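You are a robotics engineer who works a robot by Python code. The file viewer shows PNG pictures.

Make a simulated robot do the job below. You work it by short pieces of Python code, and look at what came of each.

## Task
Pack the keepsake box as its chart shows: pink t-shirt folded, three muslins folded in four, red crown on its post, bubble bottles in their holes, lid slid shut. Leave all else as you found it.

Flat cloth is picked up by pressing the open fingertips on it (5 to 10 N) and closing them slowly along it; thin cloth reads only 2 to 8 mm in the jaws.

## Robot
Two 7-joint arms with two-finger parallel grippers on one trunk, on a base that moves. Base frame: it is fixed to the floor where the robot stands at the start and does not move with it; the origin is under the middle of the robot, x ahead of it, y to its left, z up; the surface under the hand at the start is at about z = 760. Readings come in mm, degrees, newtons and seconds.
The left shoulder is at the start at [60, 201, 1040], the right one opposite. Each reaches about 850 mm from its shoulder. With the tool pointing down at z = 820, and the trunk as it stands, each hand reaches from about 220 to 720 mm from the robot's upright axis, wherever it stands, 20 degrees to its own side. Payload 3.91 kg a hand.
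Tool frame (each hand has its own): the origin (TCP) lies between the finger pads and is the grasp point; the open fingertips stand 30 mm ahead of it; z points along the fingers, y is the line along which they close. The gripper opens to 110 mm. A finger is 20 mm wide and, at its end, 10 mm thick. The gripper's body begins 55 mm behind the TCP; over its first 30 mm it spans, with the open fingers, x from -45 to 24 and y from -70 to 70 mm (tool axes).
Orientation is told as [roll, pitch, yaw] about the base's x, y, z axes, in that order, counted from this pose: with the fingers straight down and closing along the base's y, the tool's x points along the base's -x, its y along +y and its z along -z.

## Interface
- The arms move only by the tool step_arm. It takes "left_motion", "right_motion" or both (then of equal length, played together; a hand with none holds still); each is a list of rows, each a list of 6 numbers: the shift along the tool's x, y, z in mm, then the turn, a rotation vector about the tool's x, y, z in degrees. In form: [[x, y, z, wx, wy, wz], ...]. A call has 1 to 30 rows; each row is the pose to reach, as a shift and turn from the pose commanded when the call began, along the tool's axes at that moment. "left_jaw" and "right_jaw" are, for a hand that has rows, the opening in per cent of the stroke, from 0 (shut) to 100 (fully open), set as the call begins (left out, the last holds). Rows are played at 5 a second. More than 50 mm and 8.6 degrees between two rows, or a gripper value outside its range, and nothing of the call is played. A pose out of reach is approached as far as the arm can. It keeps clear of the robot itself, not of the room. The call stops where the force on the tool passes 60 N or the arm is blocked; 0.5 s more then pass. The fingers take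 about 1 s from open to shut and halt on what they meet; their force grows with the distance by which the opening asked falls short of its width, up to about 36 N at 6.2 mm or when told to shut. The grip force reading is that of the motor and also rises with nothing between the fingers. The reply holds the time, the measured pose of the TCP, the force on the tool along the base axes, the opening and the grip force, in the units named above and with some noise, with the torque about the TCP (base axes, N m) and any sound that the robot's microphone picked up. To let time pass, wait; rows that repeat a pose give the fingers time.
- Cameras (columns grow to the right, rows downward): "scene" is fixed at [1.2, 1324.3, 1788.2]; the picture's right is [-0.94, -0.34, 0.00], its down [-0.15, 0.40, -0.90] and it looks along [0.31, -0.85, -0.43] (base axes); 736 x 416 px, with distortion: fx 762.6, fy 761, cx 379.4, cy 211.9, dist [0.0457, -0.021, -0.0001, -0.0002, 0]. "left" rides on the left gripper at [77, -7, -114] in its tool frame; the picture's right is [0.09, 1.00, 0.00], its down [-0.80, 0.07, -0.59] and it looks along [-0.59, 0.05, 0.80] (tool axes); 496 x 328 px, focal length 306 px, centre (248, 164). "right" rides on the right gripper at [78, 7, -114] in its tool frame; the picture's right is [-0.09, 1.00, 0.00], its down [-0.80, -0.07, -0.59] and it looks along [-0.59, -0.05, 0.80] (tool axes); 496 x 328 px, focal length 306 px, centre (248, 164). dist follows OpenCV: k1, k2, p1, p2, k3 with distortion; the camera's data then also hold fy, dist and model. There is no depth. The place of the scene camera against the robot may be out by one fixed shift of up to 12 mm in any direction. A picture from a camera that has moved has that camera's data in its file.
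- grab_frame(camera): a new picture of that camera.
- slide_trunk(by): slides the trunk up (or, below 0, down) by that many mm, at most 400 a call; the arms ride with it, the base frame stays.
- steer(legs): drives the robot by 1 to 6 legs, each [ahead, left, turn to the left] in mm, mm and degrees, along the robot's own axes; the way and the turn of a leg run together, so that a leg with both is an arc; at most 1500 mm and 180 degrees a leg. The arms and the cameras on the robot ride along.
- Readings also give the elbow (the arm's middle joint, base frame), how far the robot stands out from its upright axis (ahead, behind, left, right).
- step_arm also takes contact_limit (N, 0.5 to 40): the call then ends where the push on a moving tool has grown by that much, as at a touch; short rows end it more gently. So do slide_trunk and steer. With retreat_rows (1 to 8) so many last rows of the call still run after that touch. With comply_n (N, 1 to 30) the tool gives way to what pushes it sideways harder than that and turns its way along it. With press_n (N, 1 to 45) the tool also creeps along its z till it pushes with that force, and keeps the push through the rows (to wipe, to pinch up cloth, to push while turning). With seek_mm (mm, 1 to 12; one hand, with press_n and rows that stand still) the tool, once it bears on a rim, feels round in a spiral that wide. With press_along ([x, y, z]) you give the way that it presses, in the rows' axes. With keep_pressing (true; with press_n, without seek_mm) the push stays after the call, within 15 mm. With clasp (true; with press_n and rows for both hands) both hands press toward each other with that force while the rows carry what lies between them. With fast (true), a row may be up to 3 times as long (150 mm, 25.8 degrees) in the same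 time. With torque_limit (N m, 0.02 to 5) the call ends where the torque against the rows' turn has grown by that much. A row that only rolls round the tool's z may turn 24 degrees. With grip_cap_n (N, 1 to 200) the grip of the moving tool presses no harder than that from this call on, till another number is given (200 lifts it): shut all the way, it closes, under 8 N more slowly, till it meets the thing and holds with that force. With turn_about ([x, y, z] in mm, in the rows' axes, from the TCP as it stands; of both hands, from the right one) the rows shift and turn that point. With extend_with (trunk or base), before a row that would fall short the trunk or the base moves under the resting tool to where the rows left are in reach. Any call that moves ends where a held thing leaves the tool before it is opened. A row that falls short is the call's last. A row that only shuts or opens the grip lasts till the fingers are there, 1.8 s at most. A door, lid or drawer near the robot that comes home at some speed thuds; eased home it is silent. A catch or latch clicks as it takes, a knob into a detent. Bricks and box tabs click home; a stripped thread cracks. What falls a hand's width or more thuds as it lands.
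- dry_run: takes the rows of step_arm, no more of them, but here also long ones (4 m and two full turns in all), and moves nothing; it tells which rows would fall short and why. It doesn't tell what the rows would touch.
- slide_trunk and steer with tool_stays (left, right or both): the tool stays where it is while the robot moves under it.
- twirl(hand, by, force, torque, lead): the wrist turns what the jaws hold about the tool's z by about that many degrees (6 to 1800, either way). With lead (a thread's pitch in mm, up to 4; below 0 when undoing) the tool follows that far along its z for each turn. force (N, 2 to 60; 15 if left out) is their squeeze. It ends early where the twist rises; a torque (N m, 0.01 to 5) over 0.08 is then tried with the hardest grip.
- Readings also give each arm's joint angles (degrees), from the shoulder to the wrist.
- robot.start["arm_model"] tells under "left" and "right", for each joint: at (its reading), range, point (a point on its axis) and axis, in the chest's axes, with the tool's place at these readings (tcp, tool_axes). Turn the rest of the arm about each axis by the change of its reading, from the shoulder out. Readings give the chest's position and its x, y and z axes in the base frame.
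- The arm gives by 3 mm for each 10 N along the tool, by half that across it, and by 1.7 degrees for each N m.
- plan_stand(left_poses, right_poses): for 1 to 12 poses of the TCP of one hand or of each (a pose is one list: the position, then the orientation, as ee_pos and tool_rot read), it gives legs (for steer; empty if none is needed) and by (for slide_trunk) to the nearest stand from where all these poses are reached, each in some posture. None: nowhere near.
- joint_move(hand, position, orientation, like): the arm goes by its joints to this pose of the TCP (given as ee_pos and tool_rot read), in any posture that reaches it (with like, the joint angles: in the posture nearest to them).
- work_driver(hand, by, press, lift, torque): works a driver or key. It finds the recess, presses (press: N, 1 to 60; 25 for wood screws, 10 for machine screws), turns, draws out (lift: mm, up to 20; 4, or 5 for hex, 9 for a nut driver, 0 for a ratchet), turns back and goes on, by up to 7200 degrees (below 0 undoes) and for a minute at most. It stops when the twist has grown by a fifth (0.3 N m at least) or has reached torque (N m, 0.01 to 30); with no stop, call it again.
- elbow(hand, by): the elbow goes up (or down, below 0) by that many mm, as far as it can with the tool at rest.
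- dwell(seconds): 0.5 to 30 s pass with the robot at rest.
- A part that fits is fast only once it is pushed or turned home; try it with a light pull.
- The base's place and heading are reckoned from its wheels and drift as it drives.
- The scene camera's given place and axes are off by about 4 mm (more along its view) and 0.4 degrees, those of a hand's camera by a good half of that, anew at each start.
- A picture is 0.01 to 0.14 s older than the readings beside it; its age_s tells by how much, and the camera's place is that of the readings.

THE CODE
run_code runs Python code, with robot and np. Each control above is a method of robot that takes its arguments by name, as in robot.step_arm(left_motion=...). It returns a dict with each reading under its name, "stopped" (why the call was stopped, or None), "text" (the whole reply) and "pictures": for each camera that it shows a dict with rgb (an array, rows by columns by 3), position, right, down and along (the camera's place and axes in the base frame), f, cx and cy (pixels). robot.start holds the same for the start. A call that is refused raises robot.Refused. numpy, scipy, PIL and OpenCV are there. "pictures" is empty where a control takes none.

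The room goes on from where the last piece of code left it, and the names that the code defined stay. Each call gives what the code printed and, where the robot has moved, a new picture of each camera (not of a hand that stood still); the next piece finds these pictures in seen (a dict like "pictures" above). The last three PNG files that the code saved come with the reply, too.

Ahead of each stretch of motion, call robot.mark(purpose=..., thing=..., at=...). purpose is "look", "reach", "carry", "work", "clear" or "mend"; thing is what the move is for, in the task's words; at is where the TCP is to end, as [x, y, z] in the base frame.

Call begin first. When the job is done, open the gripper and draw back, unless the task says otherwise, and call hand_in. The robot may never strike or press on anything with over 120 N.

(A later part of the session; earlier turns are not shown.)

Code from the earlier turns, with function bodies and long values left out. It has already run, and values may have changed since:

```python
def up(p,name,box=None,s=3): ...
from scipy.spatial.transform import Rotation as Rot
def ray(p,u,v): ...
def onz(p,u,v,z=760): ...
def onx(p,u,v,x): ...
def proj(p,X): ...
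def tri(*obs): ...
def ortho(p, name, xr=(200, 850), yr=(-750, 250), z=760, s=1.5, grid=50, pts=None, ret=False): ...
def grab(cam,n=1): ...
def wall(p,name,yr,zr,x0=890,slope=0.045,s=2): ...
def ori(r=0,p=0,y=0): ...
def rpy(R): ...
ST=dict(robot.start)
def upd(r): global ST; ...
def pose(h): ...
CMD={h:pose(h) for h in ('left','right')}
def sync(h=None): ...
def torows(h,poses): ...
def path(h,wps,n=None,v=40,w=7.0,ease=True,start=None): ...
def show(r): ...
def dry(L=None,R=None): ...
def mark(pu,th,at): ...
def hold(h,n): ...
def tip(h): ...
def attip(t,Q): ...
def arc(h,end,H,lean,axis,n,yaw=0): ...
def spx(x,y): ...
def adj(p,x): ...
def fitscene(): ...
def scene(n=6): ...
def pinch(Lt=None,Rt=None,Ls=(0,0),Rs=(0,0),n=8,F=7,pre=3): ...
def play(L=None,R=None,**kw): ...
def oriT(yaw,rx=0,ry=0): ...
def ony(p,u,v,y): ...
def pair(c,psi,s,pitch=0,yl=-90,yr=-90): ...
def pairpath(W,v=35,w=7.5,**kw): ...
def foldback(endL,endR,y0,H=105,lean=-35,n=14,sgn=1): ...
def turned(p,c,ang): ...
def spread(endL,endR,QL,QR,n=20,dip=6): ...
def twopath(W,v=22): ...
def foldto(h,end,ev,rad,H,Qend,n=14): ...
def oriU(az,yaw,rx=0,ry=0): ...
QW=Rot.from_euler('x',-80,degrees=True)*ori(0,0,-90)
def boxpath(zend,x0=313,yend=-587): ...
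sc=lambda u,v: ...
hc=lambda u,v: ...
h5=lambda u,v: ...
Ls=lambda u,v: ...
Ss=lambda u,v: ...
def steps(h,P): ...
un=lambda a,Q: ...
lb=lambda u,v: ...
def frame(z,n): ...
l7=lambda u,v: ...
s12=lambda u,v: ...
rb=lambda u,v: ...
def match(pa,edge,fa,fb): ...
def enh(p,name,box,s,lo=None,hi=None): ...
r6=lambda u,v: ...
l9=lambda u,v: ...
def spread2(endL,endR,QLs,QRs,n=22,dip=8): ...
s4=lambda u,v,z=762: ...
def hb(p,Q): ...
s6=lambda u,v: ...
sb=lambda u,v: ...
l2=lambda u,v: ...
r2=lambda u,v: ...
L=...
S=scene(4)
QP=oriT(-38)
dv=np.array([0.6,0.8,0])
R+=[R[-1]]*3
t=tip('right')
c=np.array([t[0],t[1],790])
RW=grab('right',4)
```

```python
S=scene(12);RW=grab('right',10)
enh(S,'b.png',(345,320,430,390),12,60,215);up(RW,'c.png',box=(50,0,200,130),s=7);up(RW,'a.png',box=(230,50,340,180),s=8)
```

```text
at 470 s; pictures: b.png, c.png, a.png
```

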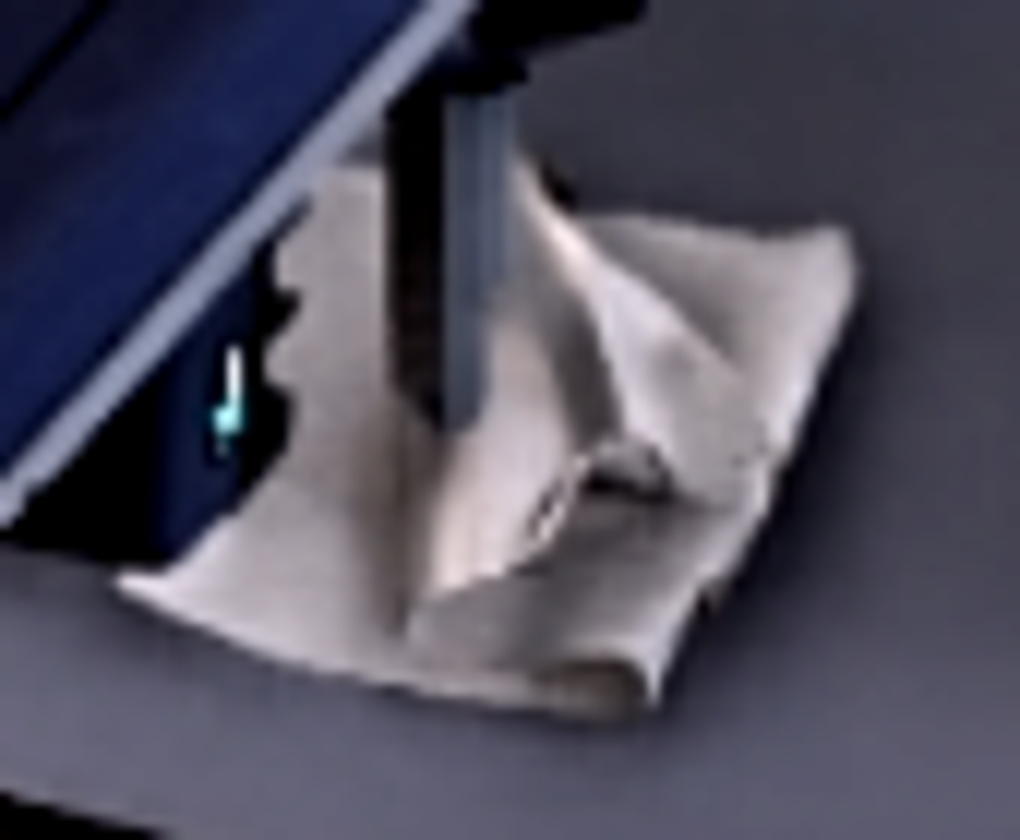

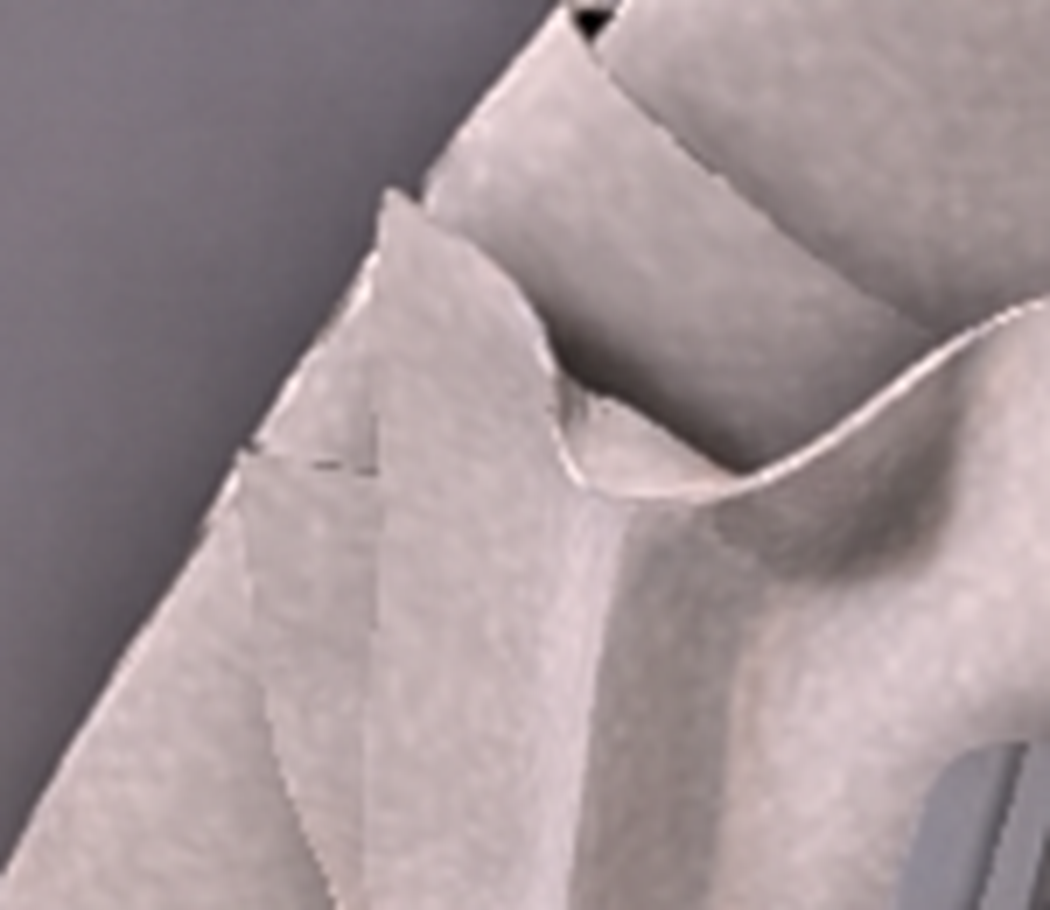

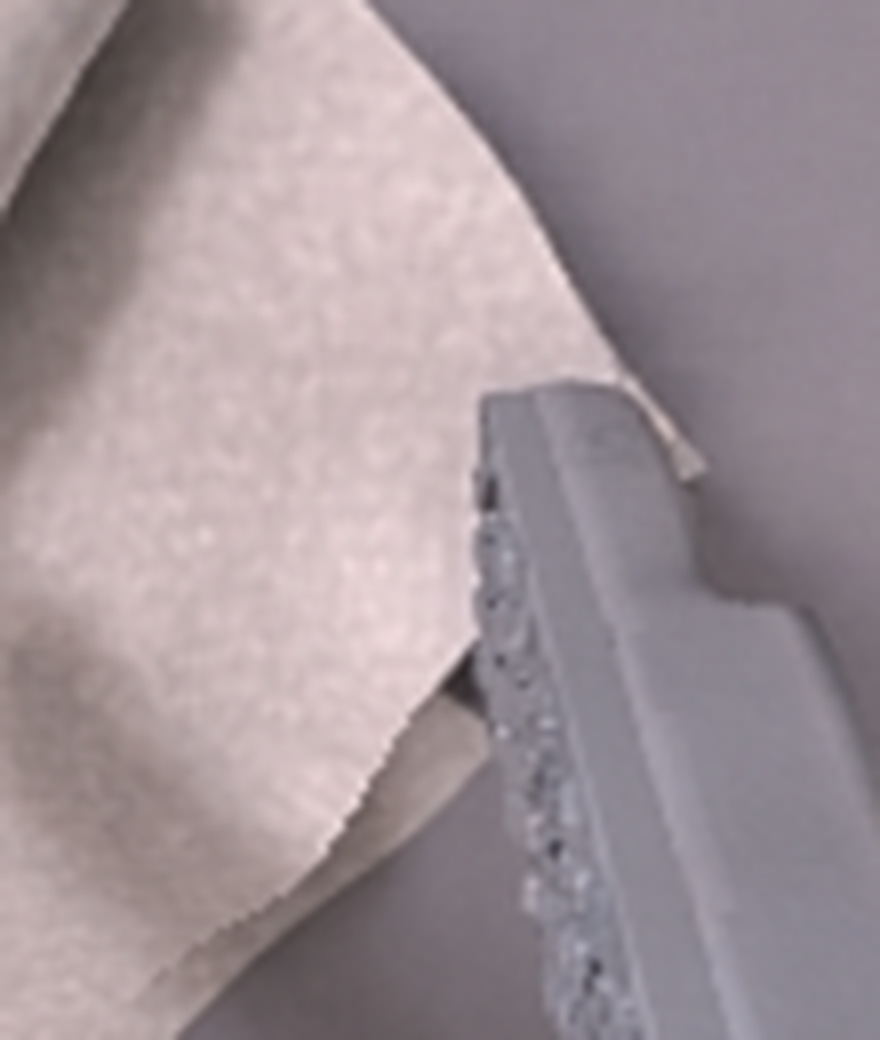

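```python
c,e=tri((S,345+117/12-.46,320+580/12-.46),(RW,230+708/8-.44,50+470/8-.44));print(c,e)
r8=lambda u,v:(RW,230+u/8-.44,50+v/8-.44);s12=lambda u,v:(S,345+u/12-.46,320+v/12-.46)
for q in [(620,365),(520,185),(370,0)]: print(match(q,[(117,580),(190,625),(280,662),(400,692)],r8,s12))
```

```text
[506.6  82.6 765.8] [0.8, 0.8]
(array([498.4,  82.1, 761.6]), [0.1, 0.1], array([156., 604.]))
(array([483.7,  84.8, 759.3]), [0.1, 0.1], array([227., 640.]))
(array([467.1,  85. , 757.1]), [0.0, 0.0], array([314., 670.]))
at 470 s; pictures: none, as the robot has not moved
```

```python
QP=oriT(-42);dv=np.array([0.67,0.74,0]);c=np.array([506.6,82.6,0])-9.5*dv;c[2]=765
mark('mend','white muslin corner',attip(c,QP)[0])
play(R=path('right',[attip(c+[0,0,18],QP),attip(c,QP)],n=5),rj=29,quiet=True)
play(R=hold('right',3),press_n=4,quiet=True);print(tip('right'),ST['right_contact_force'],ST['right_grip_width'])
RW=grab('right',3);up(RW,'a.png',box=(130,20,380,210),s=4)
R=path('right',[(CMD['right'][0]-13*dv,None)],n=11,ease=False);R+=[R[-1]]*3
play(R=R,rj=0,press_n=4,grip_cap_n=7)
RW=grab('right',3);up(RW,'c.png',box=(130,20,380,210),s=4)
```

```text
[499.9  75.2 761.3] [0.4, 0.3, 2.6] 32.3
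t=475.1 stop=None
 l p=[438.6, 260.5, 1005.8] rot=[2.6, -80.3, -92.5] F=[-0.1, 0.2, 0.6] w=24.1 g=0.1
 r p=[491.9, 65.9, 791.3] rot=[-0.3, 0.4, -42.1] F=[-0.2, 0.5, 5.8] w=2.0 g=8.5
  left_mean force: [-0.09, 0.25, 0.57]
  right_mean force: [0.34, 0.89, 3.71]
  right joints allow a turn about the tool's z of: [130.0, -280.0]
at 475 s; pictures: scene, right, a.png, c.png
```

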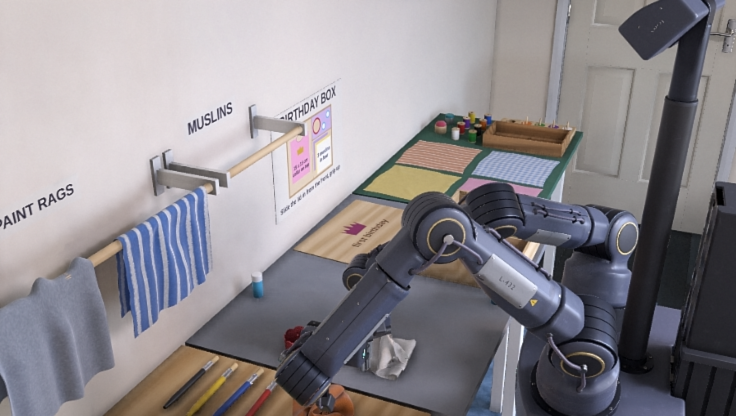

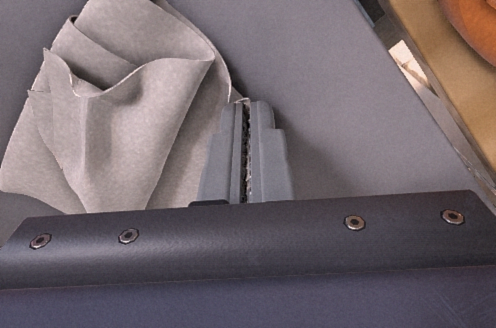

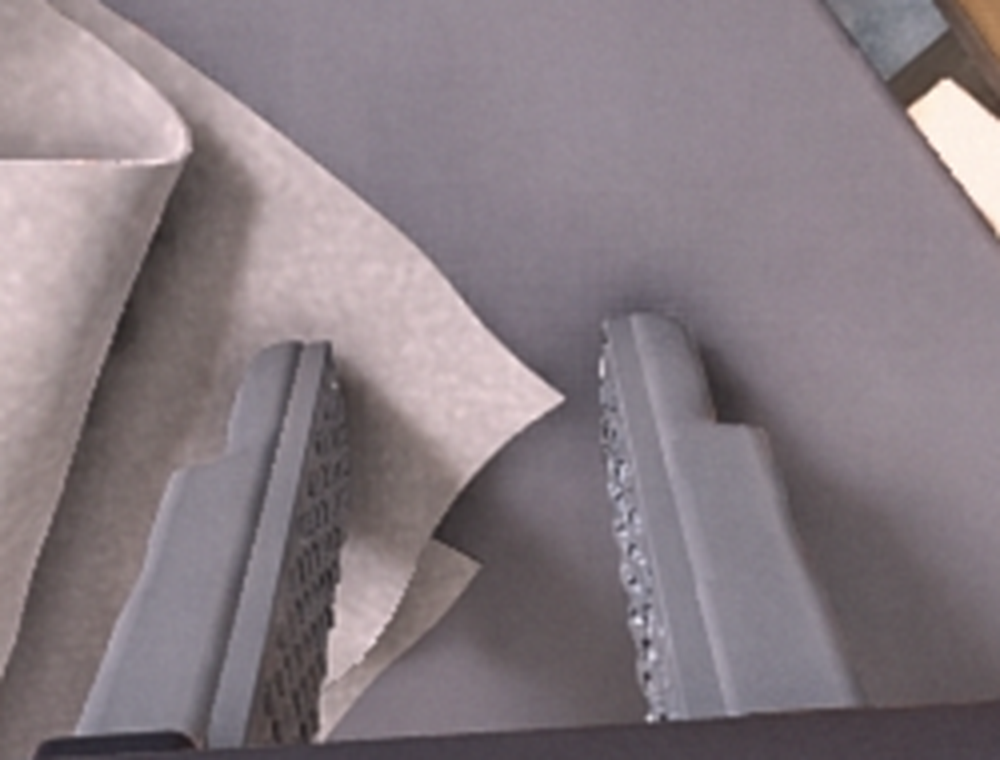

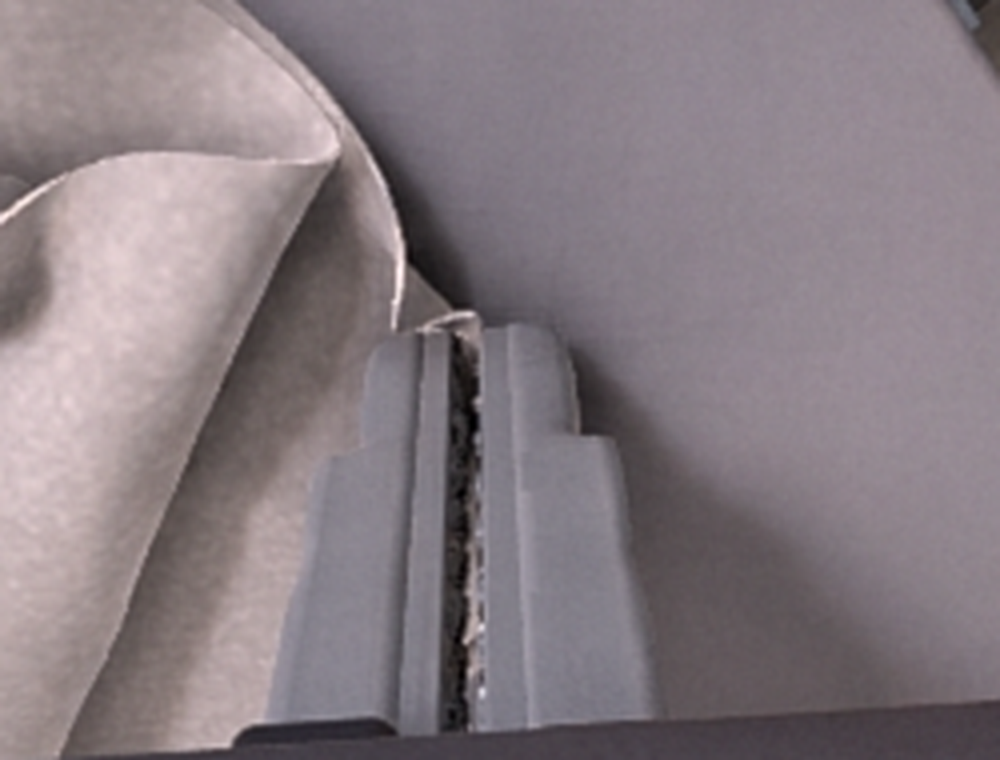

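```python
Q=oriT(-45)
tg=attip((435,-20,1225),Q)
mark('mend','white muslin',tg[0])
P=path('right',[attip((475,45,860),Q),attip((440,-10,1050),Q),tg],v=27)
d=dry(R=P);print(d['text'][:200],len(P),ST['left_elbow'])
if 'every row' in d['text']:
    play(R=P,grip_cap_n=22)
    r=robot.elbow(hand='left',by=-220);upd(r);print(ST['left_elbow'])
    S=scene(5);up(S,'b.png',box=(350,140,470,330),s=5.5)
    LW=grab('left',4);up(LW,'a.png',s=2.4);RW=grab('right',3);up(RW,'c.png',s=2)
```

```text
every row is in reach
every row is in reach 19 [291.0, 319.0, 1258.0]
t=479.3 stop=None
 l p=[438.6, 260.4, 1005.7] rot=[2.6, -80.3, -92.5] F=[-0.2, 0.5, 0.3] w=24.1 g=0.0
 r p=[434.1, -19.8, 1252.3] rot=[0.1, -0.1, -44.9] F=[0.0, 0.0, -0.8] w=1.7 g=20.9
  right joints allow a turn about the tool's z of: [120.0, -250.0]
[168.0, 502.0, 1151.0]
at 482 s; pictures: scene, right, b.png, a.png, c.png
```

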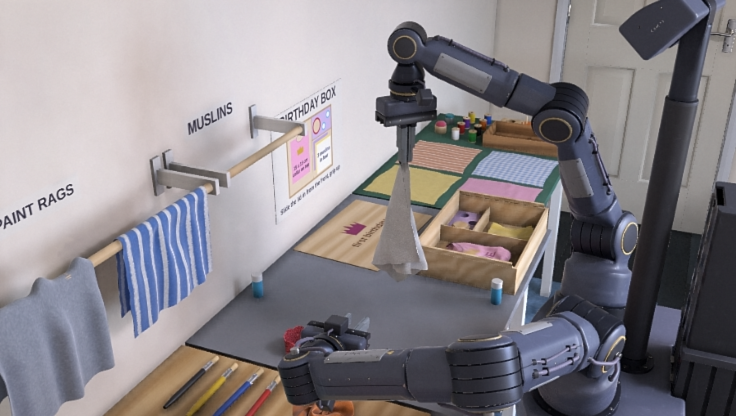

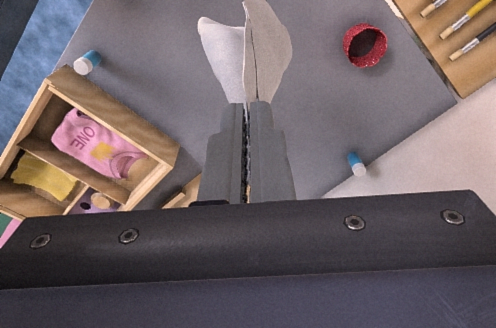

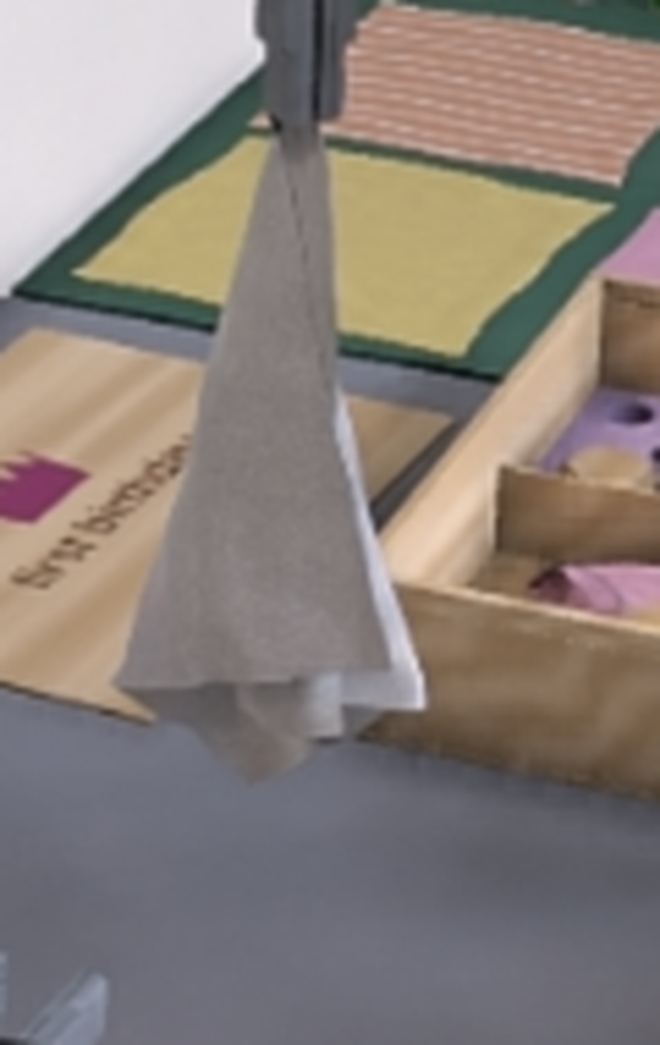

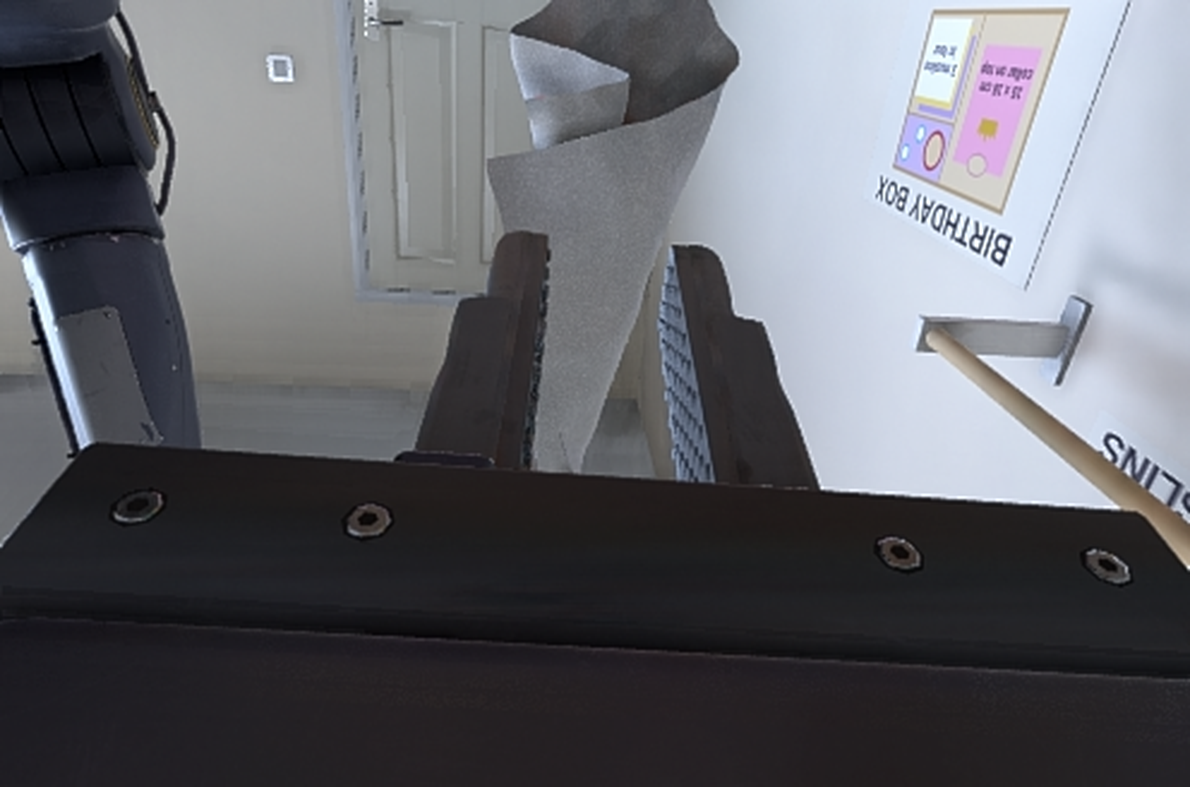

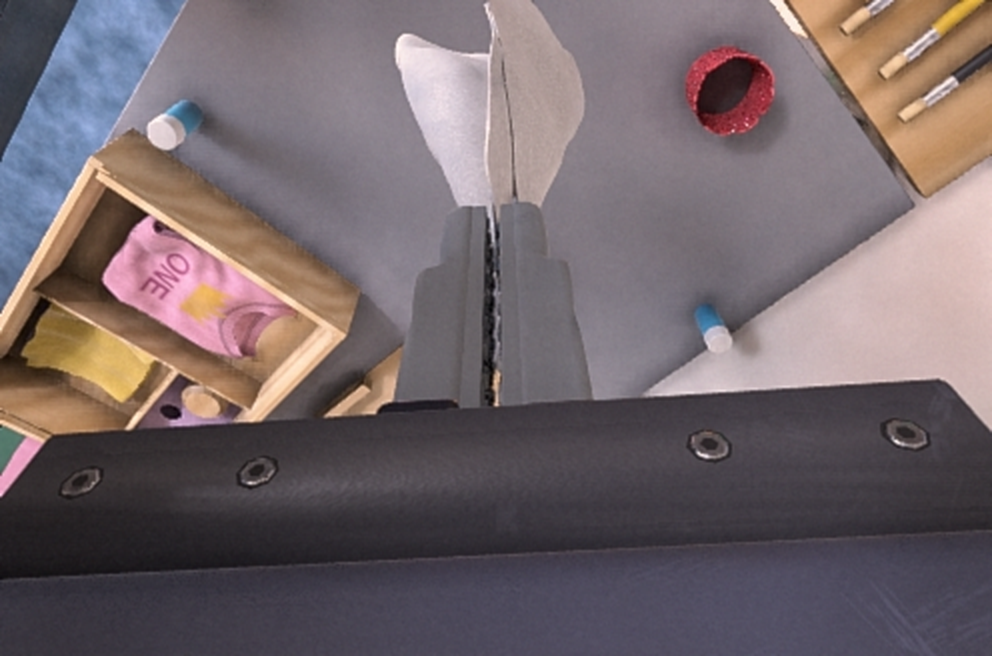

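```python
S=scene(5);LW=grab('left',5)
sb=lambda u,v:(S,u/5.5+350-.41,v/5.5+140-.41);lb=lambda u,v:(LW,u/2.4-.3,v/2.4-.3)
c0,e=tri(sb(390,668),lb(487,159));print(c0,e,np.linalg.norm(c0-tip('right')))
for q in [(520,153),(560,143),(625,124),(690,102)]: print(match(q,[(390,668),(300,678),(200,686),(118,686)],lb,sb))
up(S,'b.png',box=(365,230,435,290),s=13)
```

```text
[ 387.1    2.3 1011.7] [1.0, 1.0] 216.95371614879573
(array([ 404.8,    6.5, 1007.3]), [0.1, 0.1], array([339., 674.]))
(array([ 424. ,    5.4, 1001.1]), [0.2, 0.2], array([292., 679.]))
(array([455.4,   1.1, 990.2]), [0.2, 0.2], array([218., 685.]))
(array([487.5,  -8.2, 978.4]), [0.1, 0.1], array([147., 686.]))
at 482 s; pictures: b.png
```

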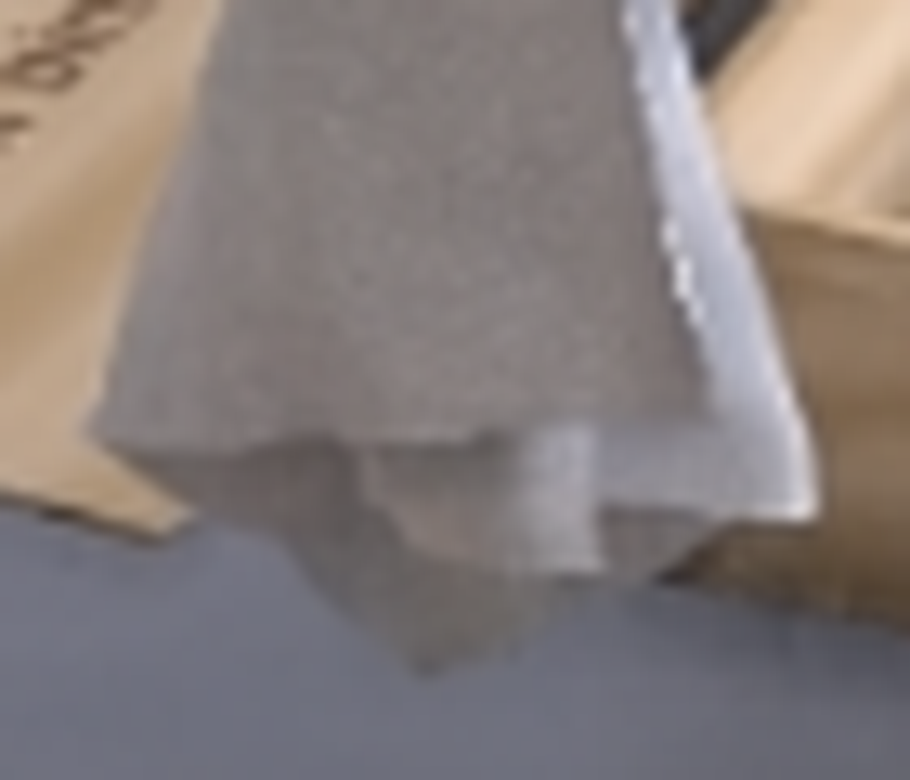

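```python
QR=oriT(-137)
c1=np.array([435,-20,0])+Rot.from_euler('z',-92,degrees=True).apply(c0-[435,-20,0]);print(c1)
tl=attip(c1+[0,55,14],QW)
mark('reach','white muslin second corner',tl[0])
PR=path('right',[attip((435,-20,1225),QR)],n=15)
PL=path('left',[tl],n=15)
d=dry(L=PL,R=PR);print(d['text'][:300])
if 'every row' in d['text']:
    play(L=PL,R=PR,lj=19)
    robot.dwell(seconds=1.5)
    S=scene(5);LW=grab('left',5)
    up(S,'b.png',box=(350,200,450,320),s=8);up(LW,'a.png',s=2.4)
```

```text
[ 459.    27.1 1011.7]
every row is in reach
every row is in reach
t=486.4 stop=None
 l p=[457.7, 112.7, 1031.6] rot=[2.6, -80.2, -92.5] F=[0.1, 0.2, 0.7] w=21.1 g=0.0
 r p=[435.5, -19.5, 1256.0] rot=[0.4, 0.1, -137.1] F=[-0.1, 0.1, -0.9] w=1.7 g=20.8
  left joints allow a turn about the tool's z of: [250.0, -120.0]
  right joints allow a turn about the tool's z of: [30.0, -340.0]
at 488 s; pictures: scene, right, left, b.png, a.png
```

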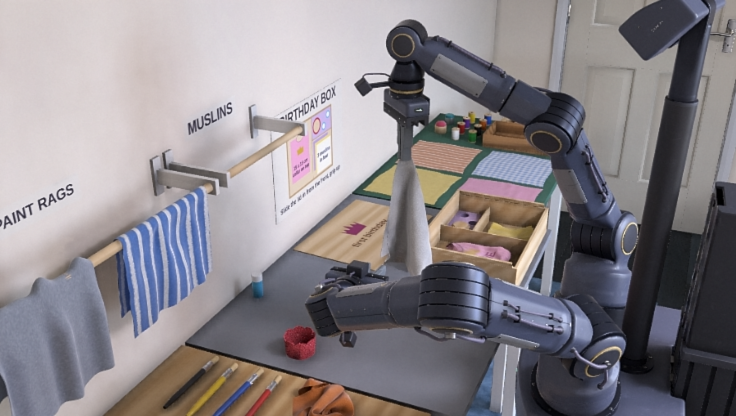

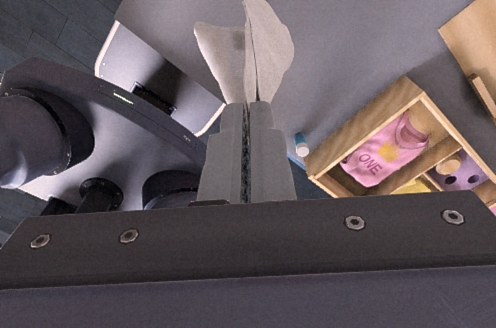

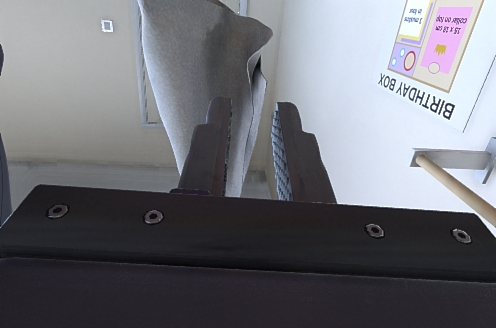

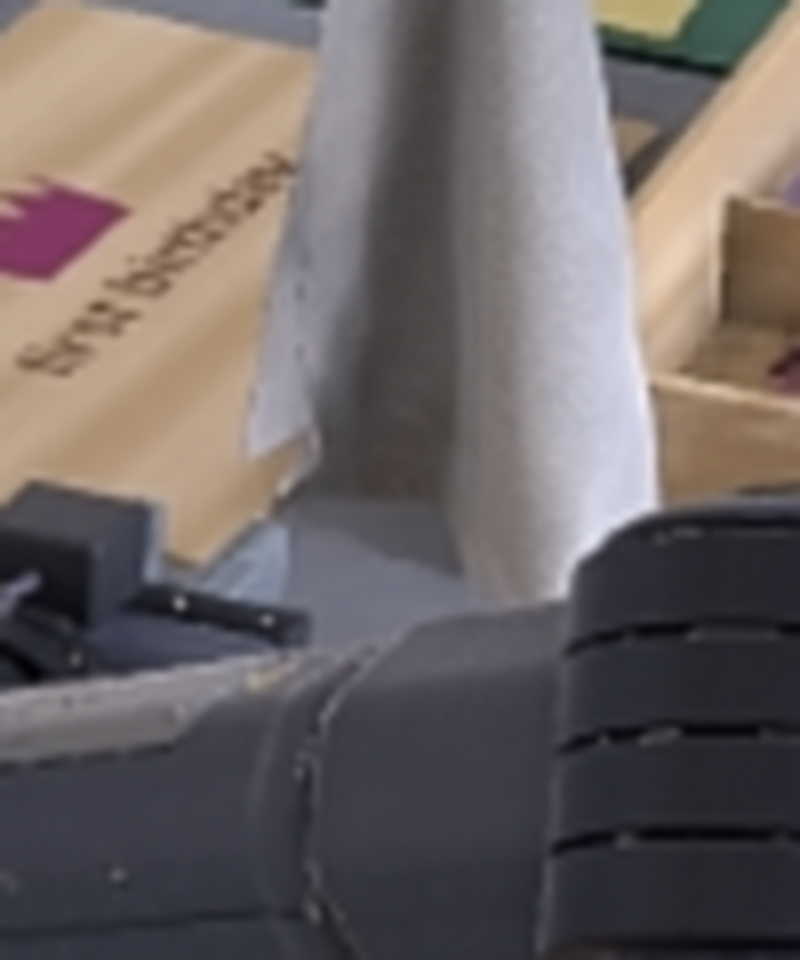

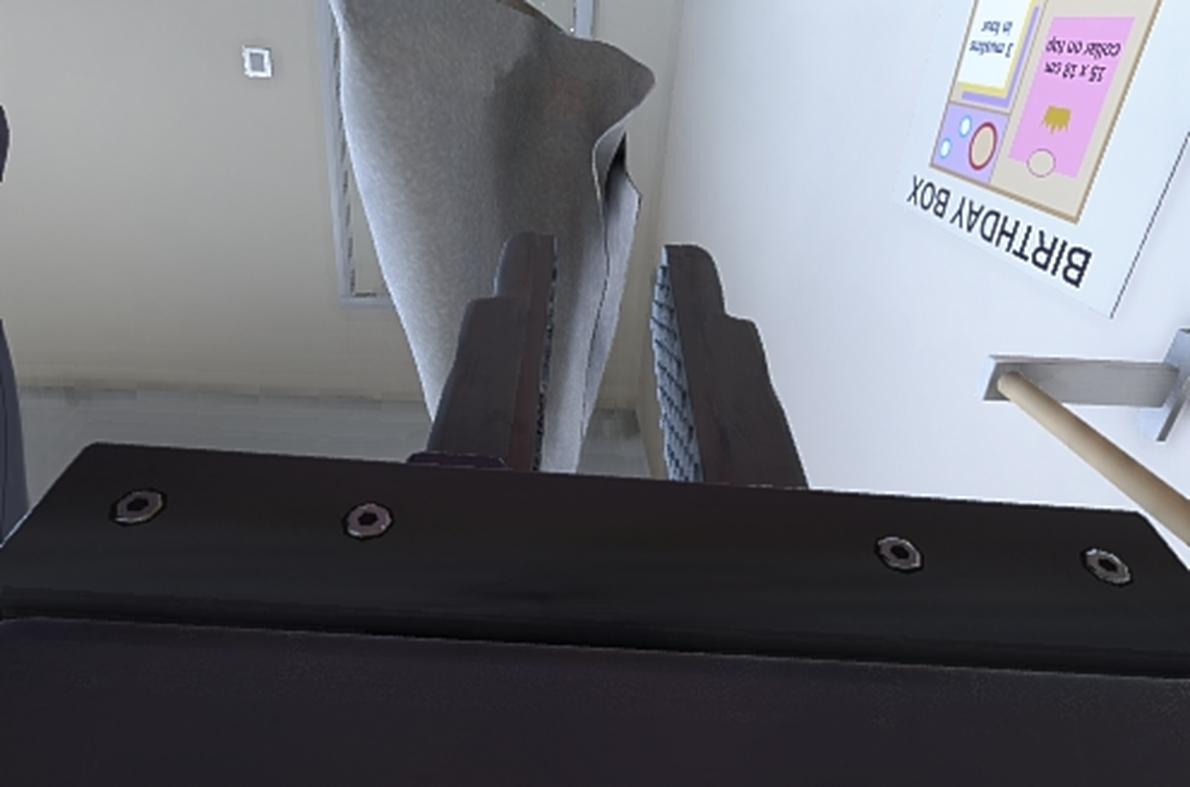

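```python
S=scene(12);LW=grab('left',12)
enh(S,'b.png',(372,215,402,270),18,90,220);enh(LW,'a.png',(228,20,288,170),7.5,40,190)
print(tri((LW,641/2.4-.3,195/2.4-.3),(S,350+247/8-.44,200+457/8-.44)))
```

```text
(array([ 469.2,   21.4, 1016.6]), [1.5, 1.5])
at 488 s; pictures: b.png, a.png
```

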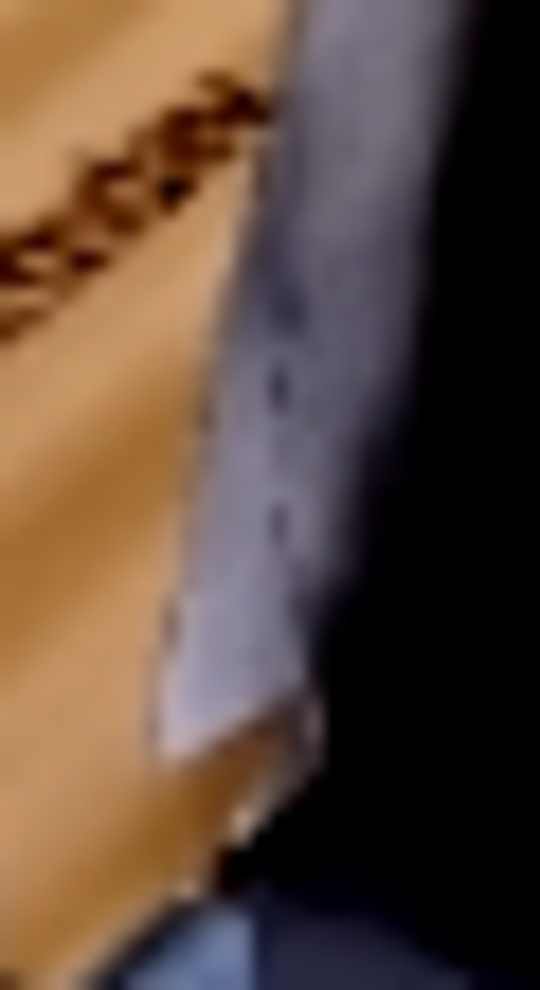

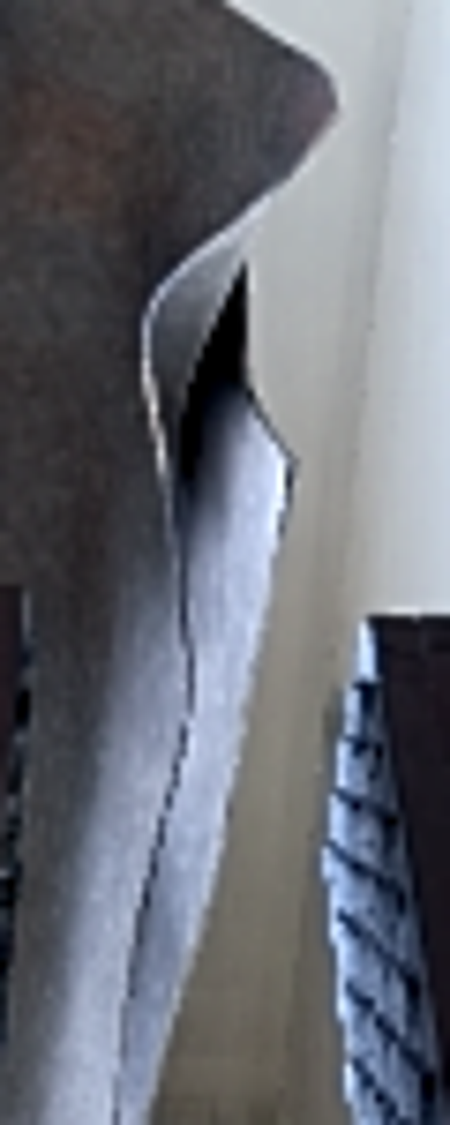

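```python
la=lambda u,v:(LW,228+u/7.5-.43,20+v/7.5-.43);sa=lambda u,v:(S,372+u/18-.47,215+v/18-.47)
C,e=tri(la(297,465),sa(168,762));print('C',C,e)
inner=[(190,900),(240,825),(320,755),(322,710),(300,640),(282,520),(280,385),(280,250),(290,100)]
for q in [(338,105),(270,185),(200,255),(148,320),(160,430),(180,520),(188,620),(190,710),(160,820),(135,950)]: print(q,match(q,inner,la,sa))
print('outer edge')
for q in [(275,560),(250,680),(225,820)]: print(q,match(q,[(168,762),(165,660),(200,430),(250,220),(290,30)],la,sa))
print('bottom',match((246,385),[(168,762),(240,725),(300,690)],la,sa))
```

```text
C [ 468.8   21.7 1016.7] [2.2, 2.2]
(338, 105) (array([478.8, -59.6, 991. ]), [0.0, 0.0], array([297., 622.]))
(270, 185) (array([466.5,  14.5, 994. ]), [0.0, 0.0], array([190., 900.]))
(200, 255) (array([ 461.1,    2.6, 1001.9]), [0.0, 0.0], array([267., 802.]))
(148, 320) (array([ 456.5,    5.9, 1007.9]), [0.0, 0.0], array([295., 777.]))
(160, 430) (array([ 458.7,   -3. , 1019.9]), [0.0, 0.0], array([303., 649.]))
(180, 520) (array([ 461.8,   -6.4, 1029.8]), [0.0, 0.0], array([288., 557.]))
(188, 620) (array([ 463.7,   -9.2, 1041.2]), [0.0, 0.0], array([281., 458.]))
(190, 710) (array([ 464.9,  -12.2, 1052.3]), [0.0, 0.0], array([280., 361.]))
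(160, 820) (array([ 462.2,   -4.4, 1062.9]), [0.0, 0.0], array([280., 312.]))
(135, 950) (array([ 460.5,    0.2, 1076.9]), [0.0, 0.0], array([282., 223.]))
outer edge
(275, 560) (array([ 471.2,    6.2, 1030.2]), [0.0, 0.0], array([176., 589.]))
(250, 680) (array([ 470.1,    3.4, 1043.8]), [0.0, 0.0], array([193., 477.]))
(225, 820) (array([ 470.5,  -16.9, 1066.9]), [0.0, 0.0], array([249., 225.]))
bottom (array([ 466.3,    9.9, 1012.6]), [0.0, 0.0], array([205., 743.]))
at 488 s; pictures: none, as the robot has not moved
```

```python
tl=attip(C+[0.5,-17,8],QW)
mark('reach','white muslin second corner',tl[0])
play(L=path('left',[attip(C+[0.5,18,13],QW),tl],v=16),quiet=True)
LW=grab('left',5);S=scene(5);up(LW,'a.png',box=(200,50,320,200),s=7);up(S,'b.png',box=(360,215,410,280),s=14);print(proj(LW,C))
```

```text
[252.2 112.7]
at 490 s; pictures: scene, left, a.png, b.png
```

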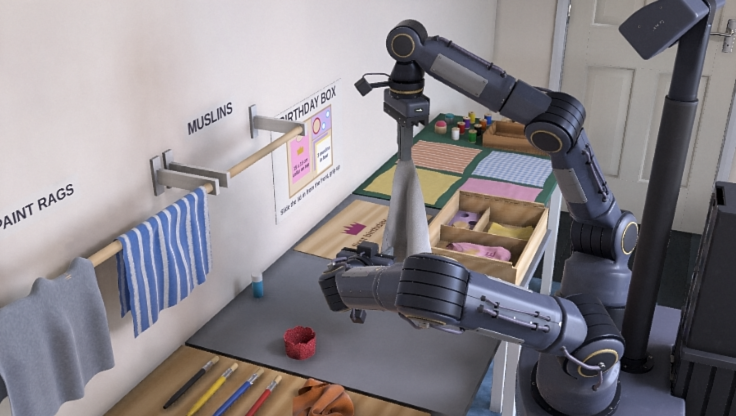

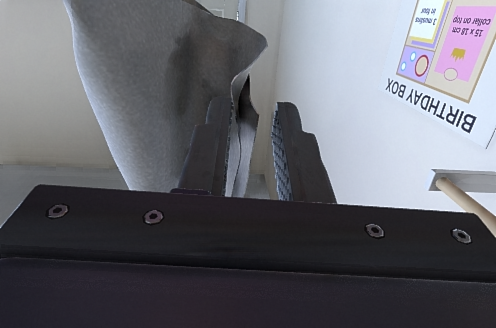

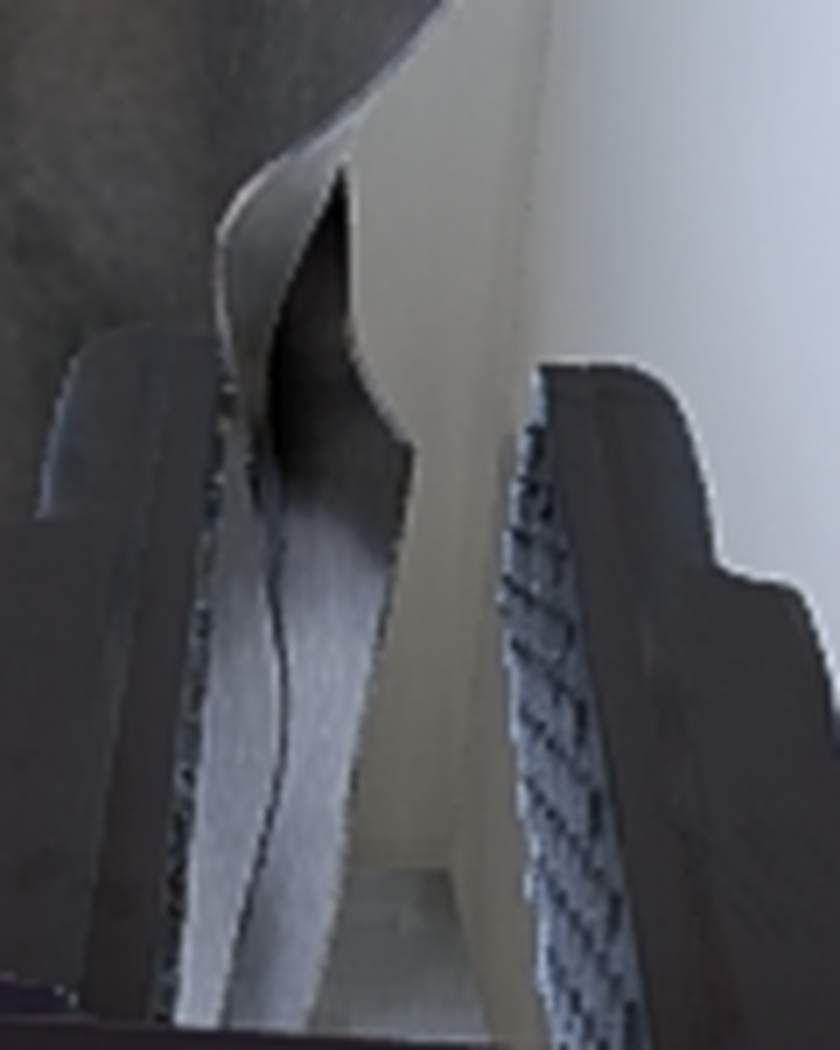

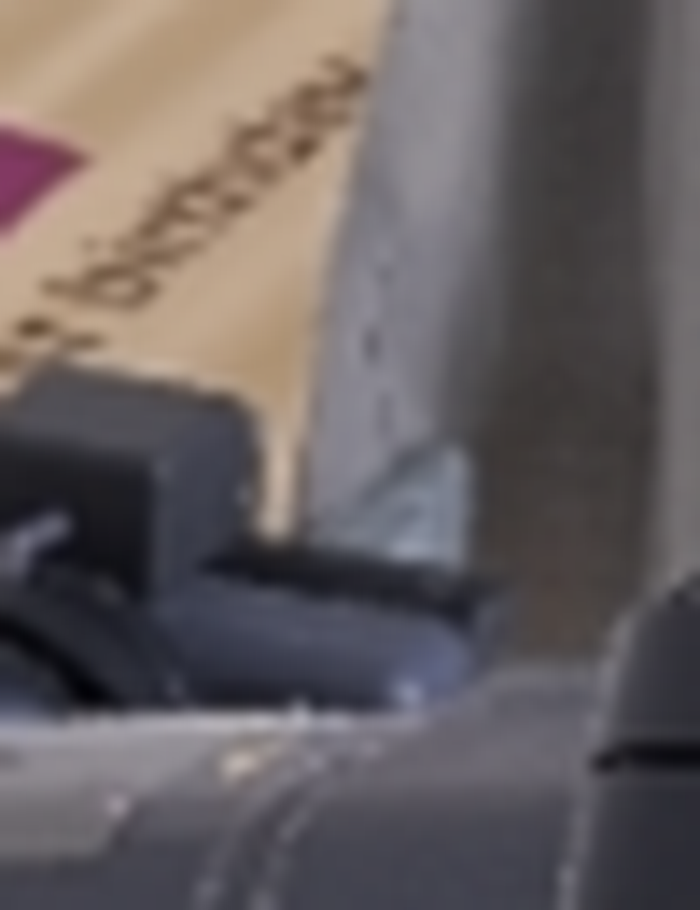

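```python
play(L=hold('left',4),lj=0,grip_cap_n=22)
LW=grab('left',4);up(LW,'a.png',box=(200,30,320,180),s=7)
print(tip('left'),tip('right'),np.linalg.norm(tip('left')-tip('right')))
L,R=spread2((527,-72,1045),(302,-72,1047),[(0.5,oriT(-125,-28)),(1,oriT(-180))],[(1,oriT(0,0,-14))],n=24)
d=dry(L=L,R=R);print(d['text'][:700],steps('left',L),steps('right',R))
print([round(float(np.min(np.linalg.norm(hb(*a)[:,None]-hb(*b)[None],axis=2)))) for a,b in zip(L,R)])
```

```text
t=492.1 stop=None
 l p=[468.8, 34.5, 1031.5] rot=[1.7, -80.3, -91.6] F=[-0.5, 0.3, 0.4] w=1.7 g=21.8
 r p=[435.4, -19.6, 1255.8] rot=[0.4, 0.1, -137.1] F=[-0.2, 0.1, -0.9] w=1.7 g=21.2
  left_mean force: [-0.29, 0.29, 0.65]
  right_mean force: [-0.13, 0.1, -0.9]
  left joints allow a turn about the tool's z of: [250.0, -120.0]
[ 468.1    5.1 1026.6] [ 435.  -20. 1225.] 202.70596803411354
every row is in reach
every row is in reach (np.float64(6.140714379812876), np.float64(5.390766155846548)) (np.float64(10.914257089285767), np.float64(5.97114191402808))
[224, 217, 211, 205, 197, 180, 163, 146, 132, 121, 110, 102, 98, 99, 100, 97, 97, 99, 104, 113, 125, 137, 151, 157]
at 492 s; pictures: scene, left, a.png
```

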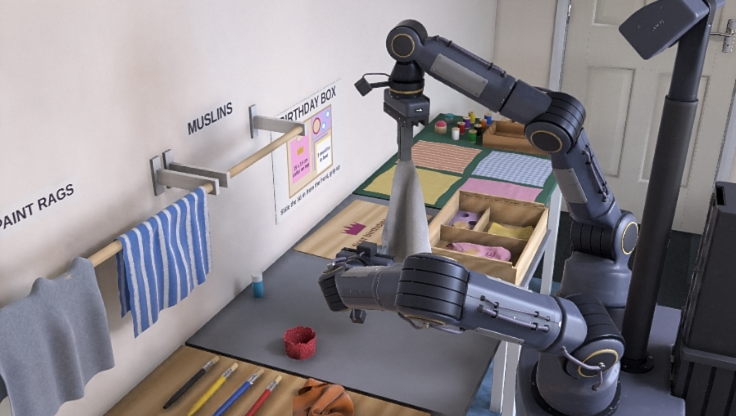

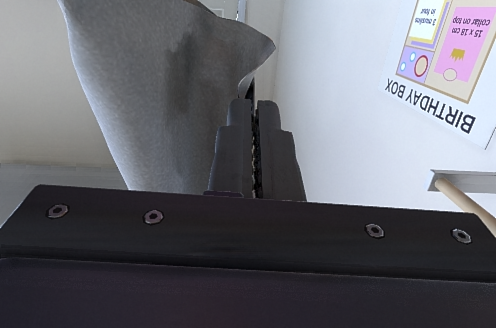

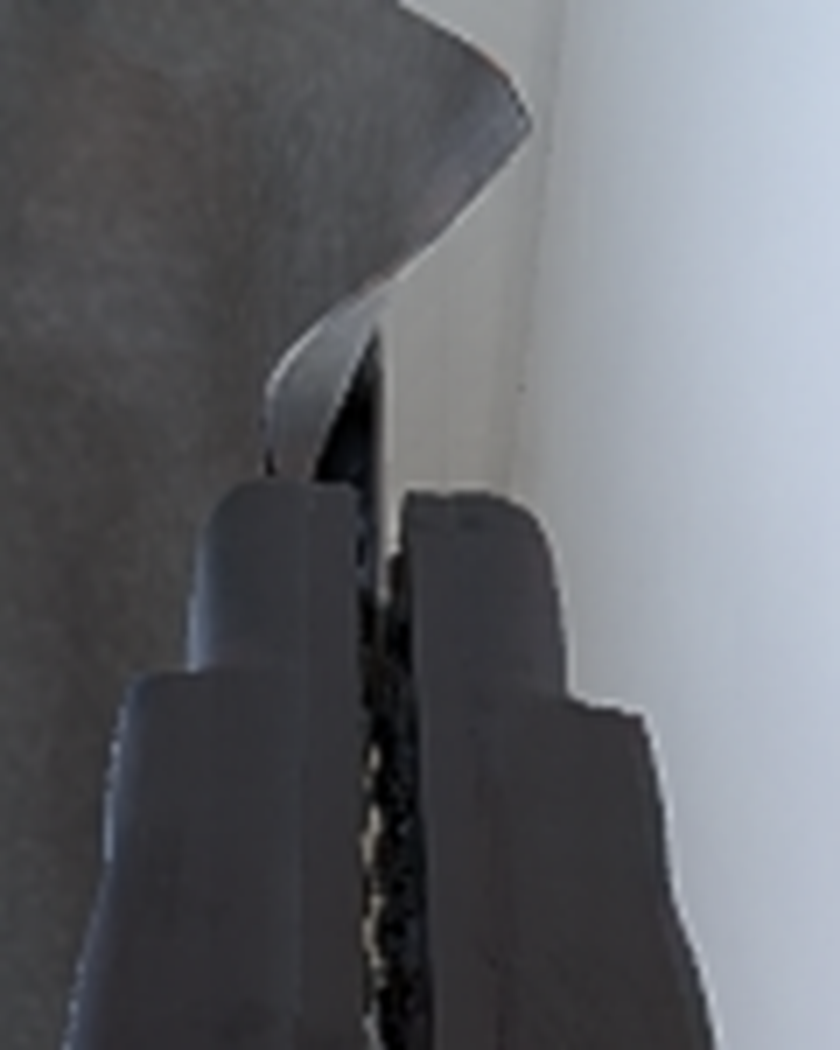

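```python
L,R=spread2((521,-72,1045),(309,-72,1049),[(0.5,oriT(-125,-28)),(1,oriT(-180))],[(1,oriT(0,0,-14))],n=22,dip=4)
d=dry(L=L,R=R);print(d['text'][:300],steps('left',L),steps('right',R))
if 'every row' in d['text']:
    mark('work','white muslin',L[-1][0])
    play(L=L,R=R)
    robot.dwell(seconds=1)
    S=scene(4);up(S,'b.png',box=(300,150,540,380),s=4)
    LW=grab('left',3);up(LW,'a.png',s=2);RW=grab('right',3);up(RW,'c.png',s=2)
```

```text
every row is in reach
every row is in reach (np.float64(6.709201752322177), np.float64(5.904172456403354)) (np.float64(11.435447354735489), np.float64(6.539822096316463))
t=497.0 stop=None
 l p=[520.8, -72.6, 1075.0] rot=[0.0, 0.2, 179.7] F=[0.6, -0.1, -0.6] w=1.7 g=21.8
 r p=[302.9, -74.1, 1079.8] rot=[0.3, -14.4, -0.3] F=[0.1, 0.4, -0.7] w=1.7 g=20.1
  left joints allow a turn about the tool's z of: [190.0, -20.0]
  right joints allow a turn about the tool's z of: [150.0, -220.0]
at 498 s; pictures: scene, right, left, b.png, a.png, c.png
```

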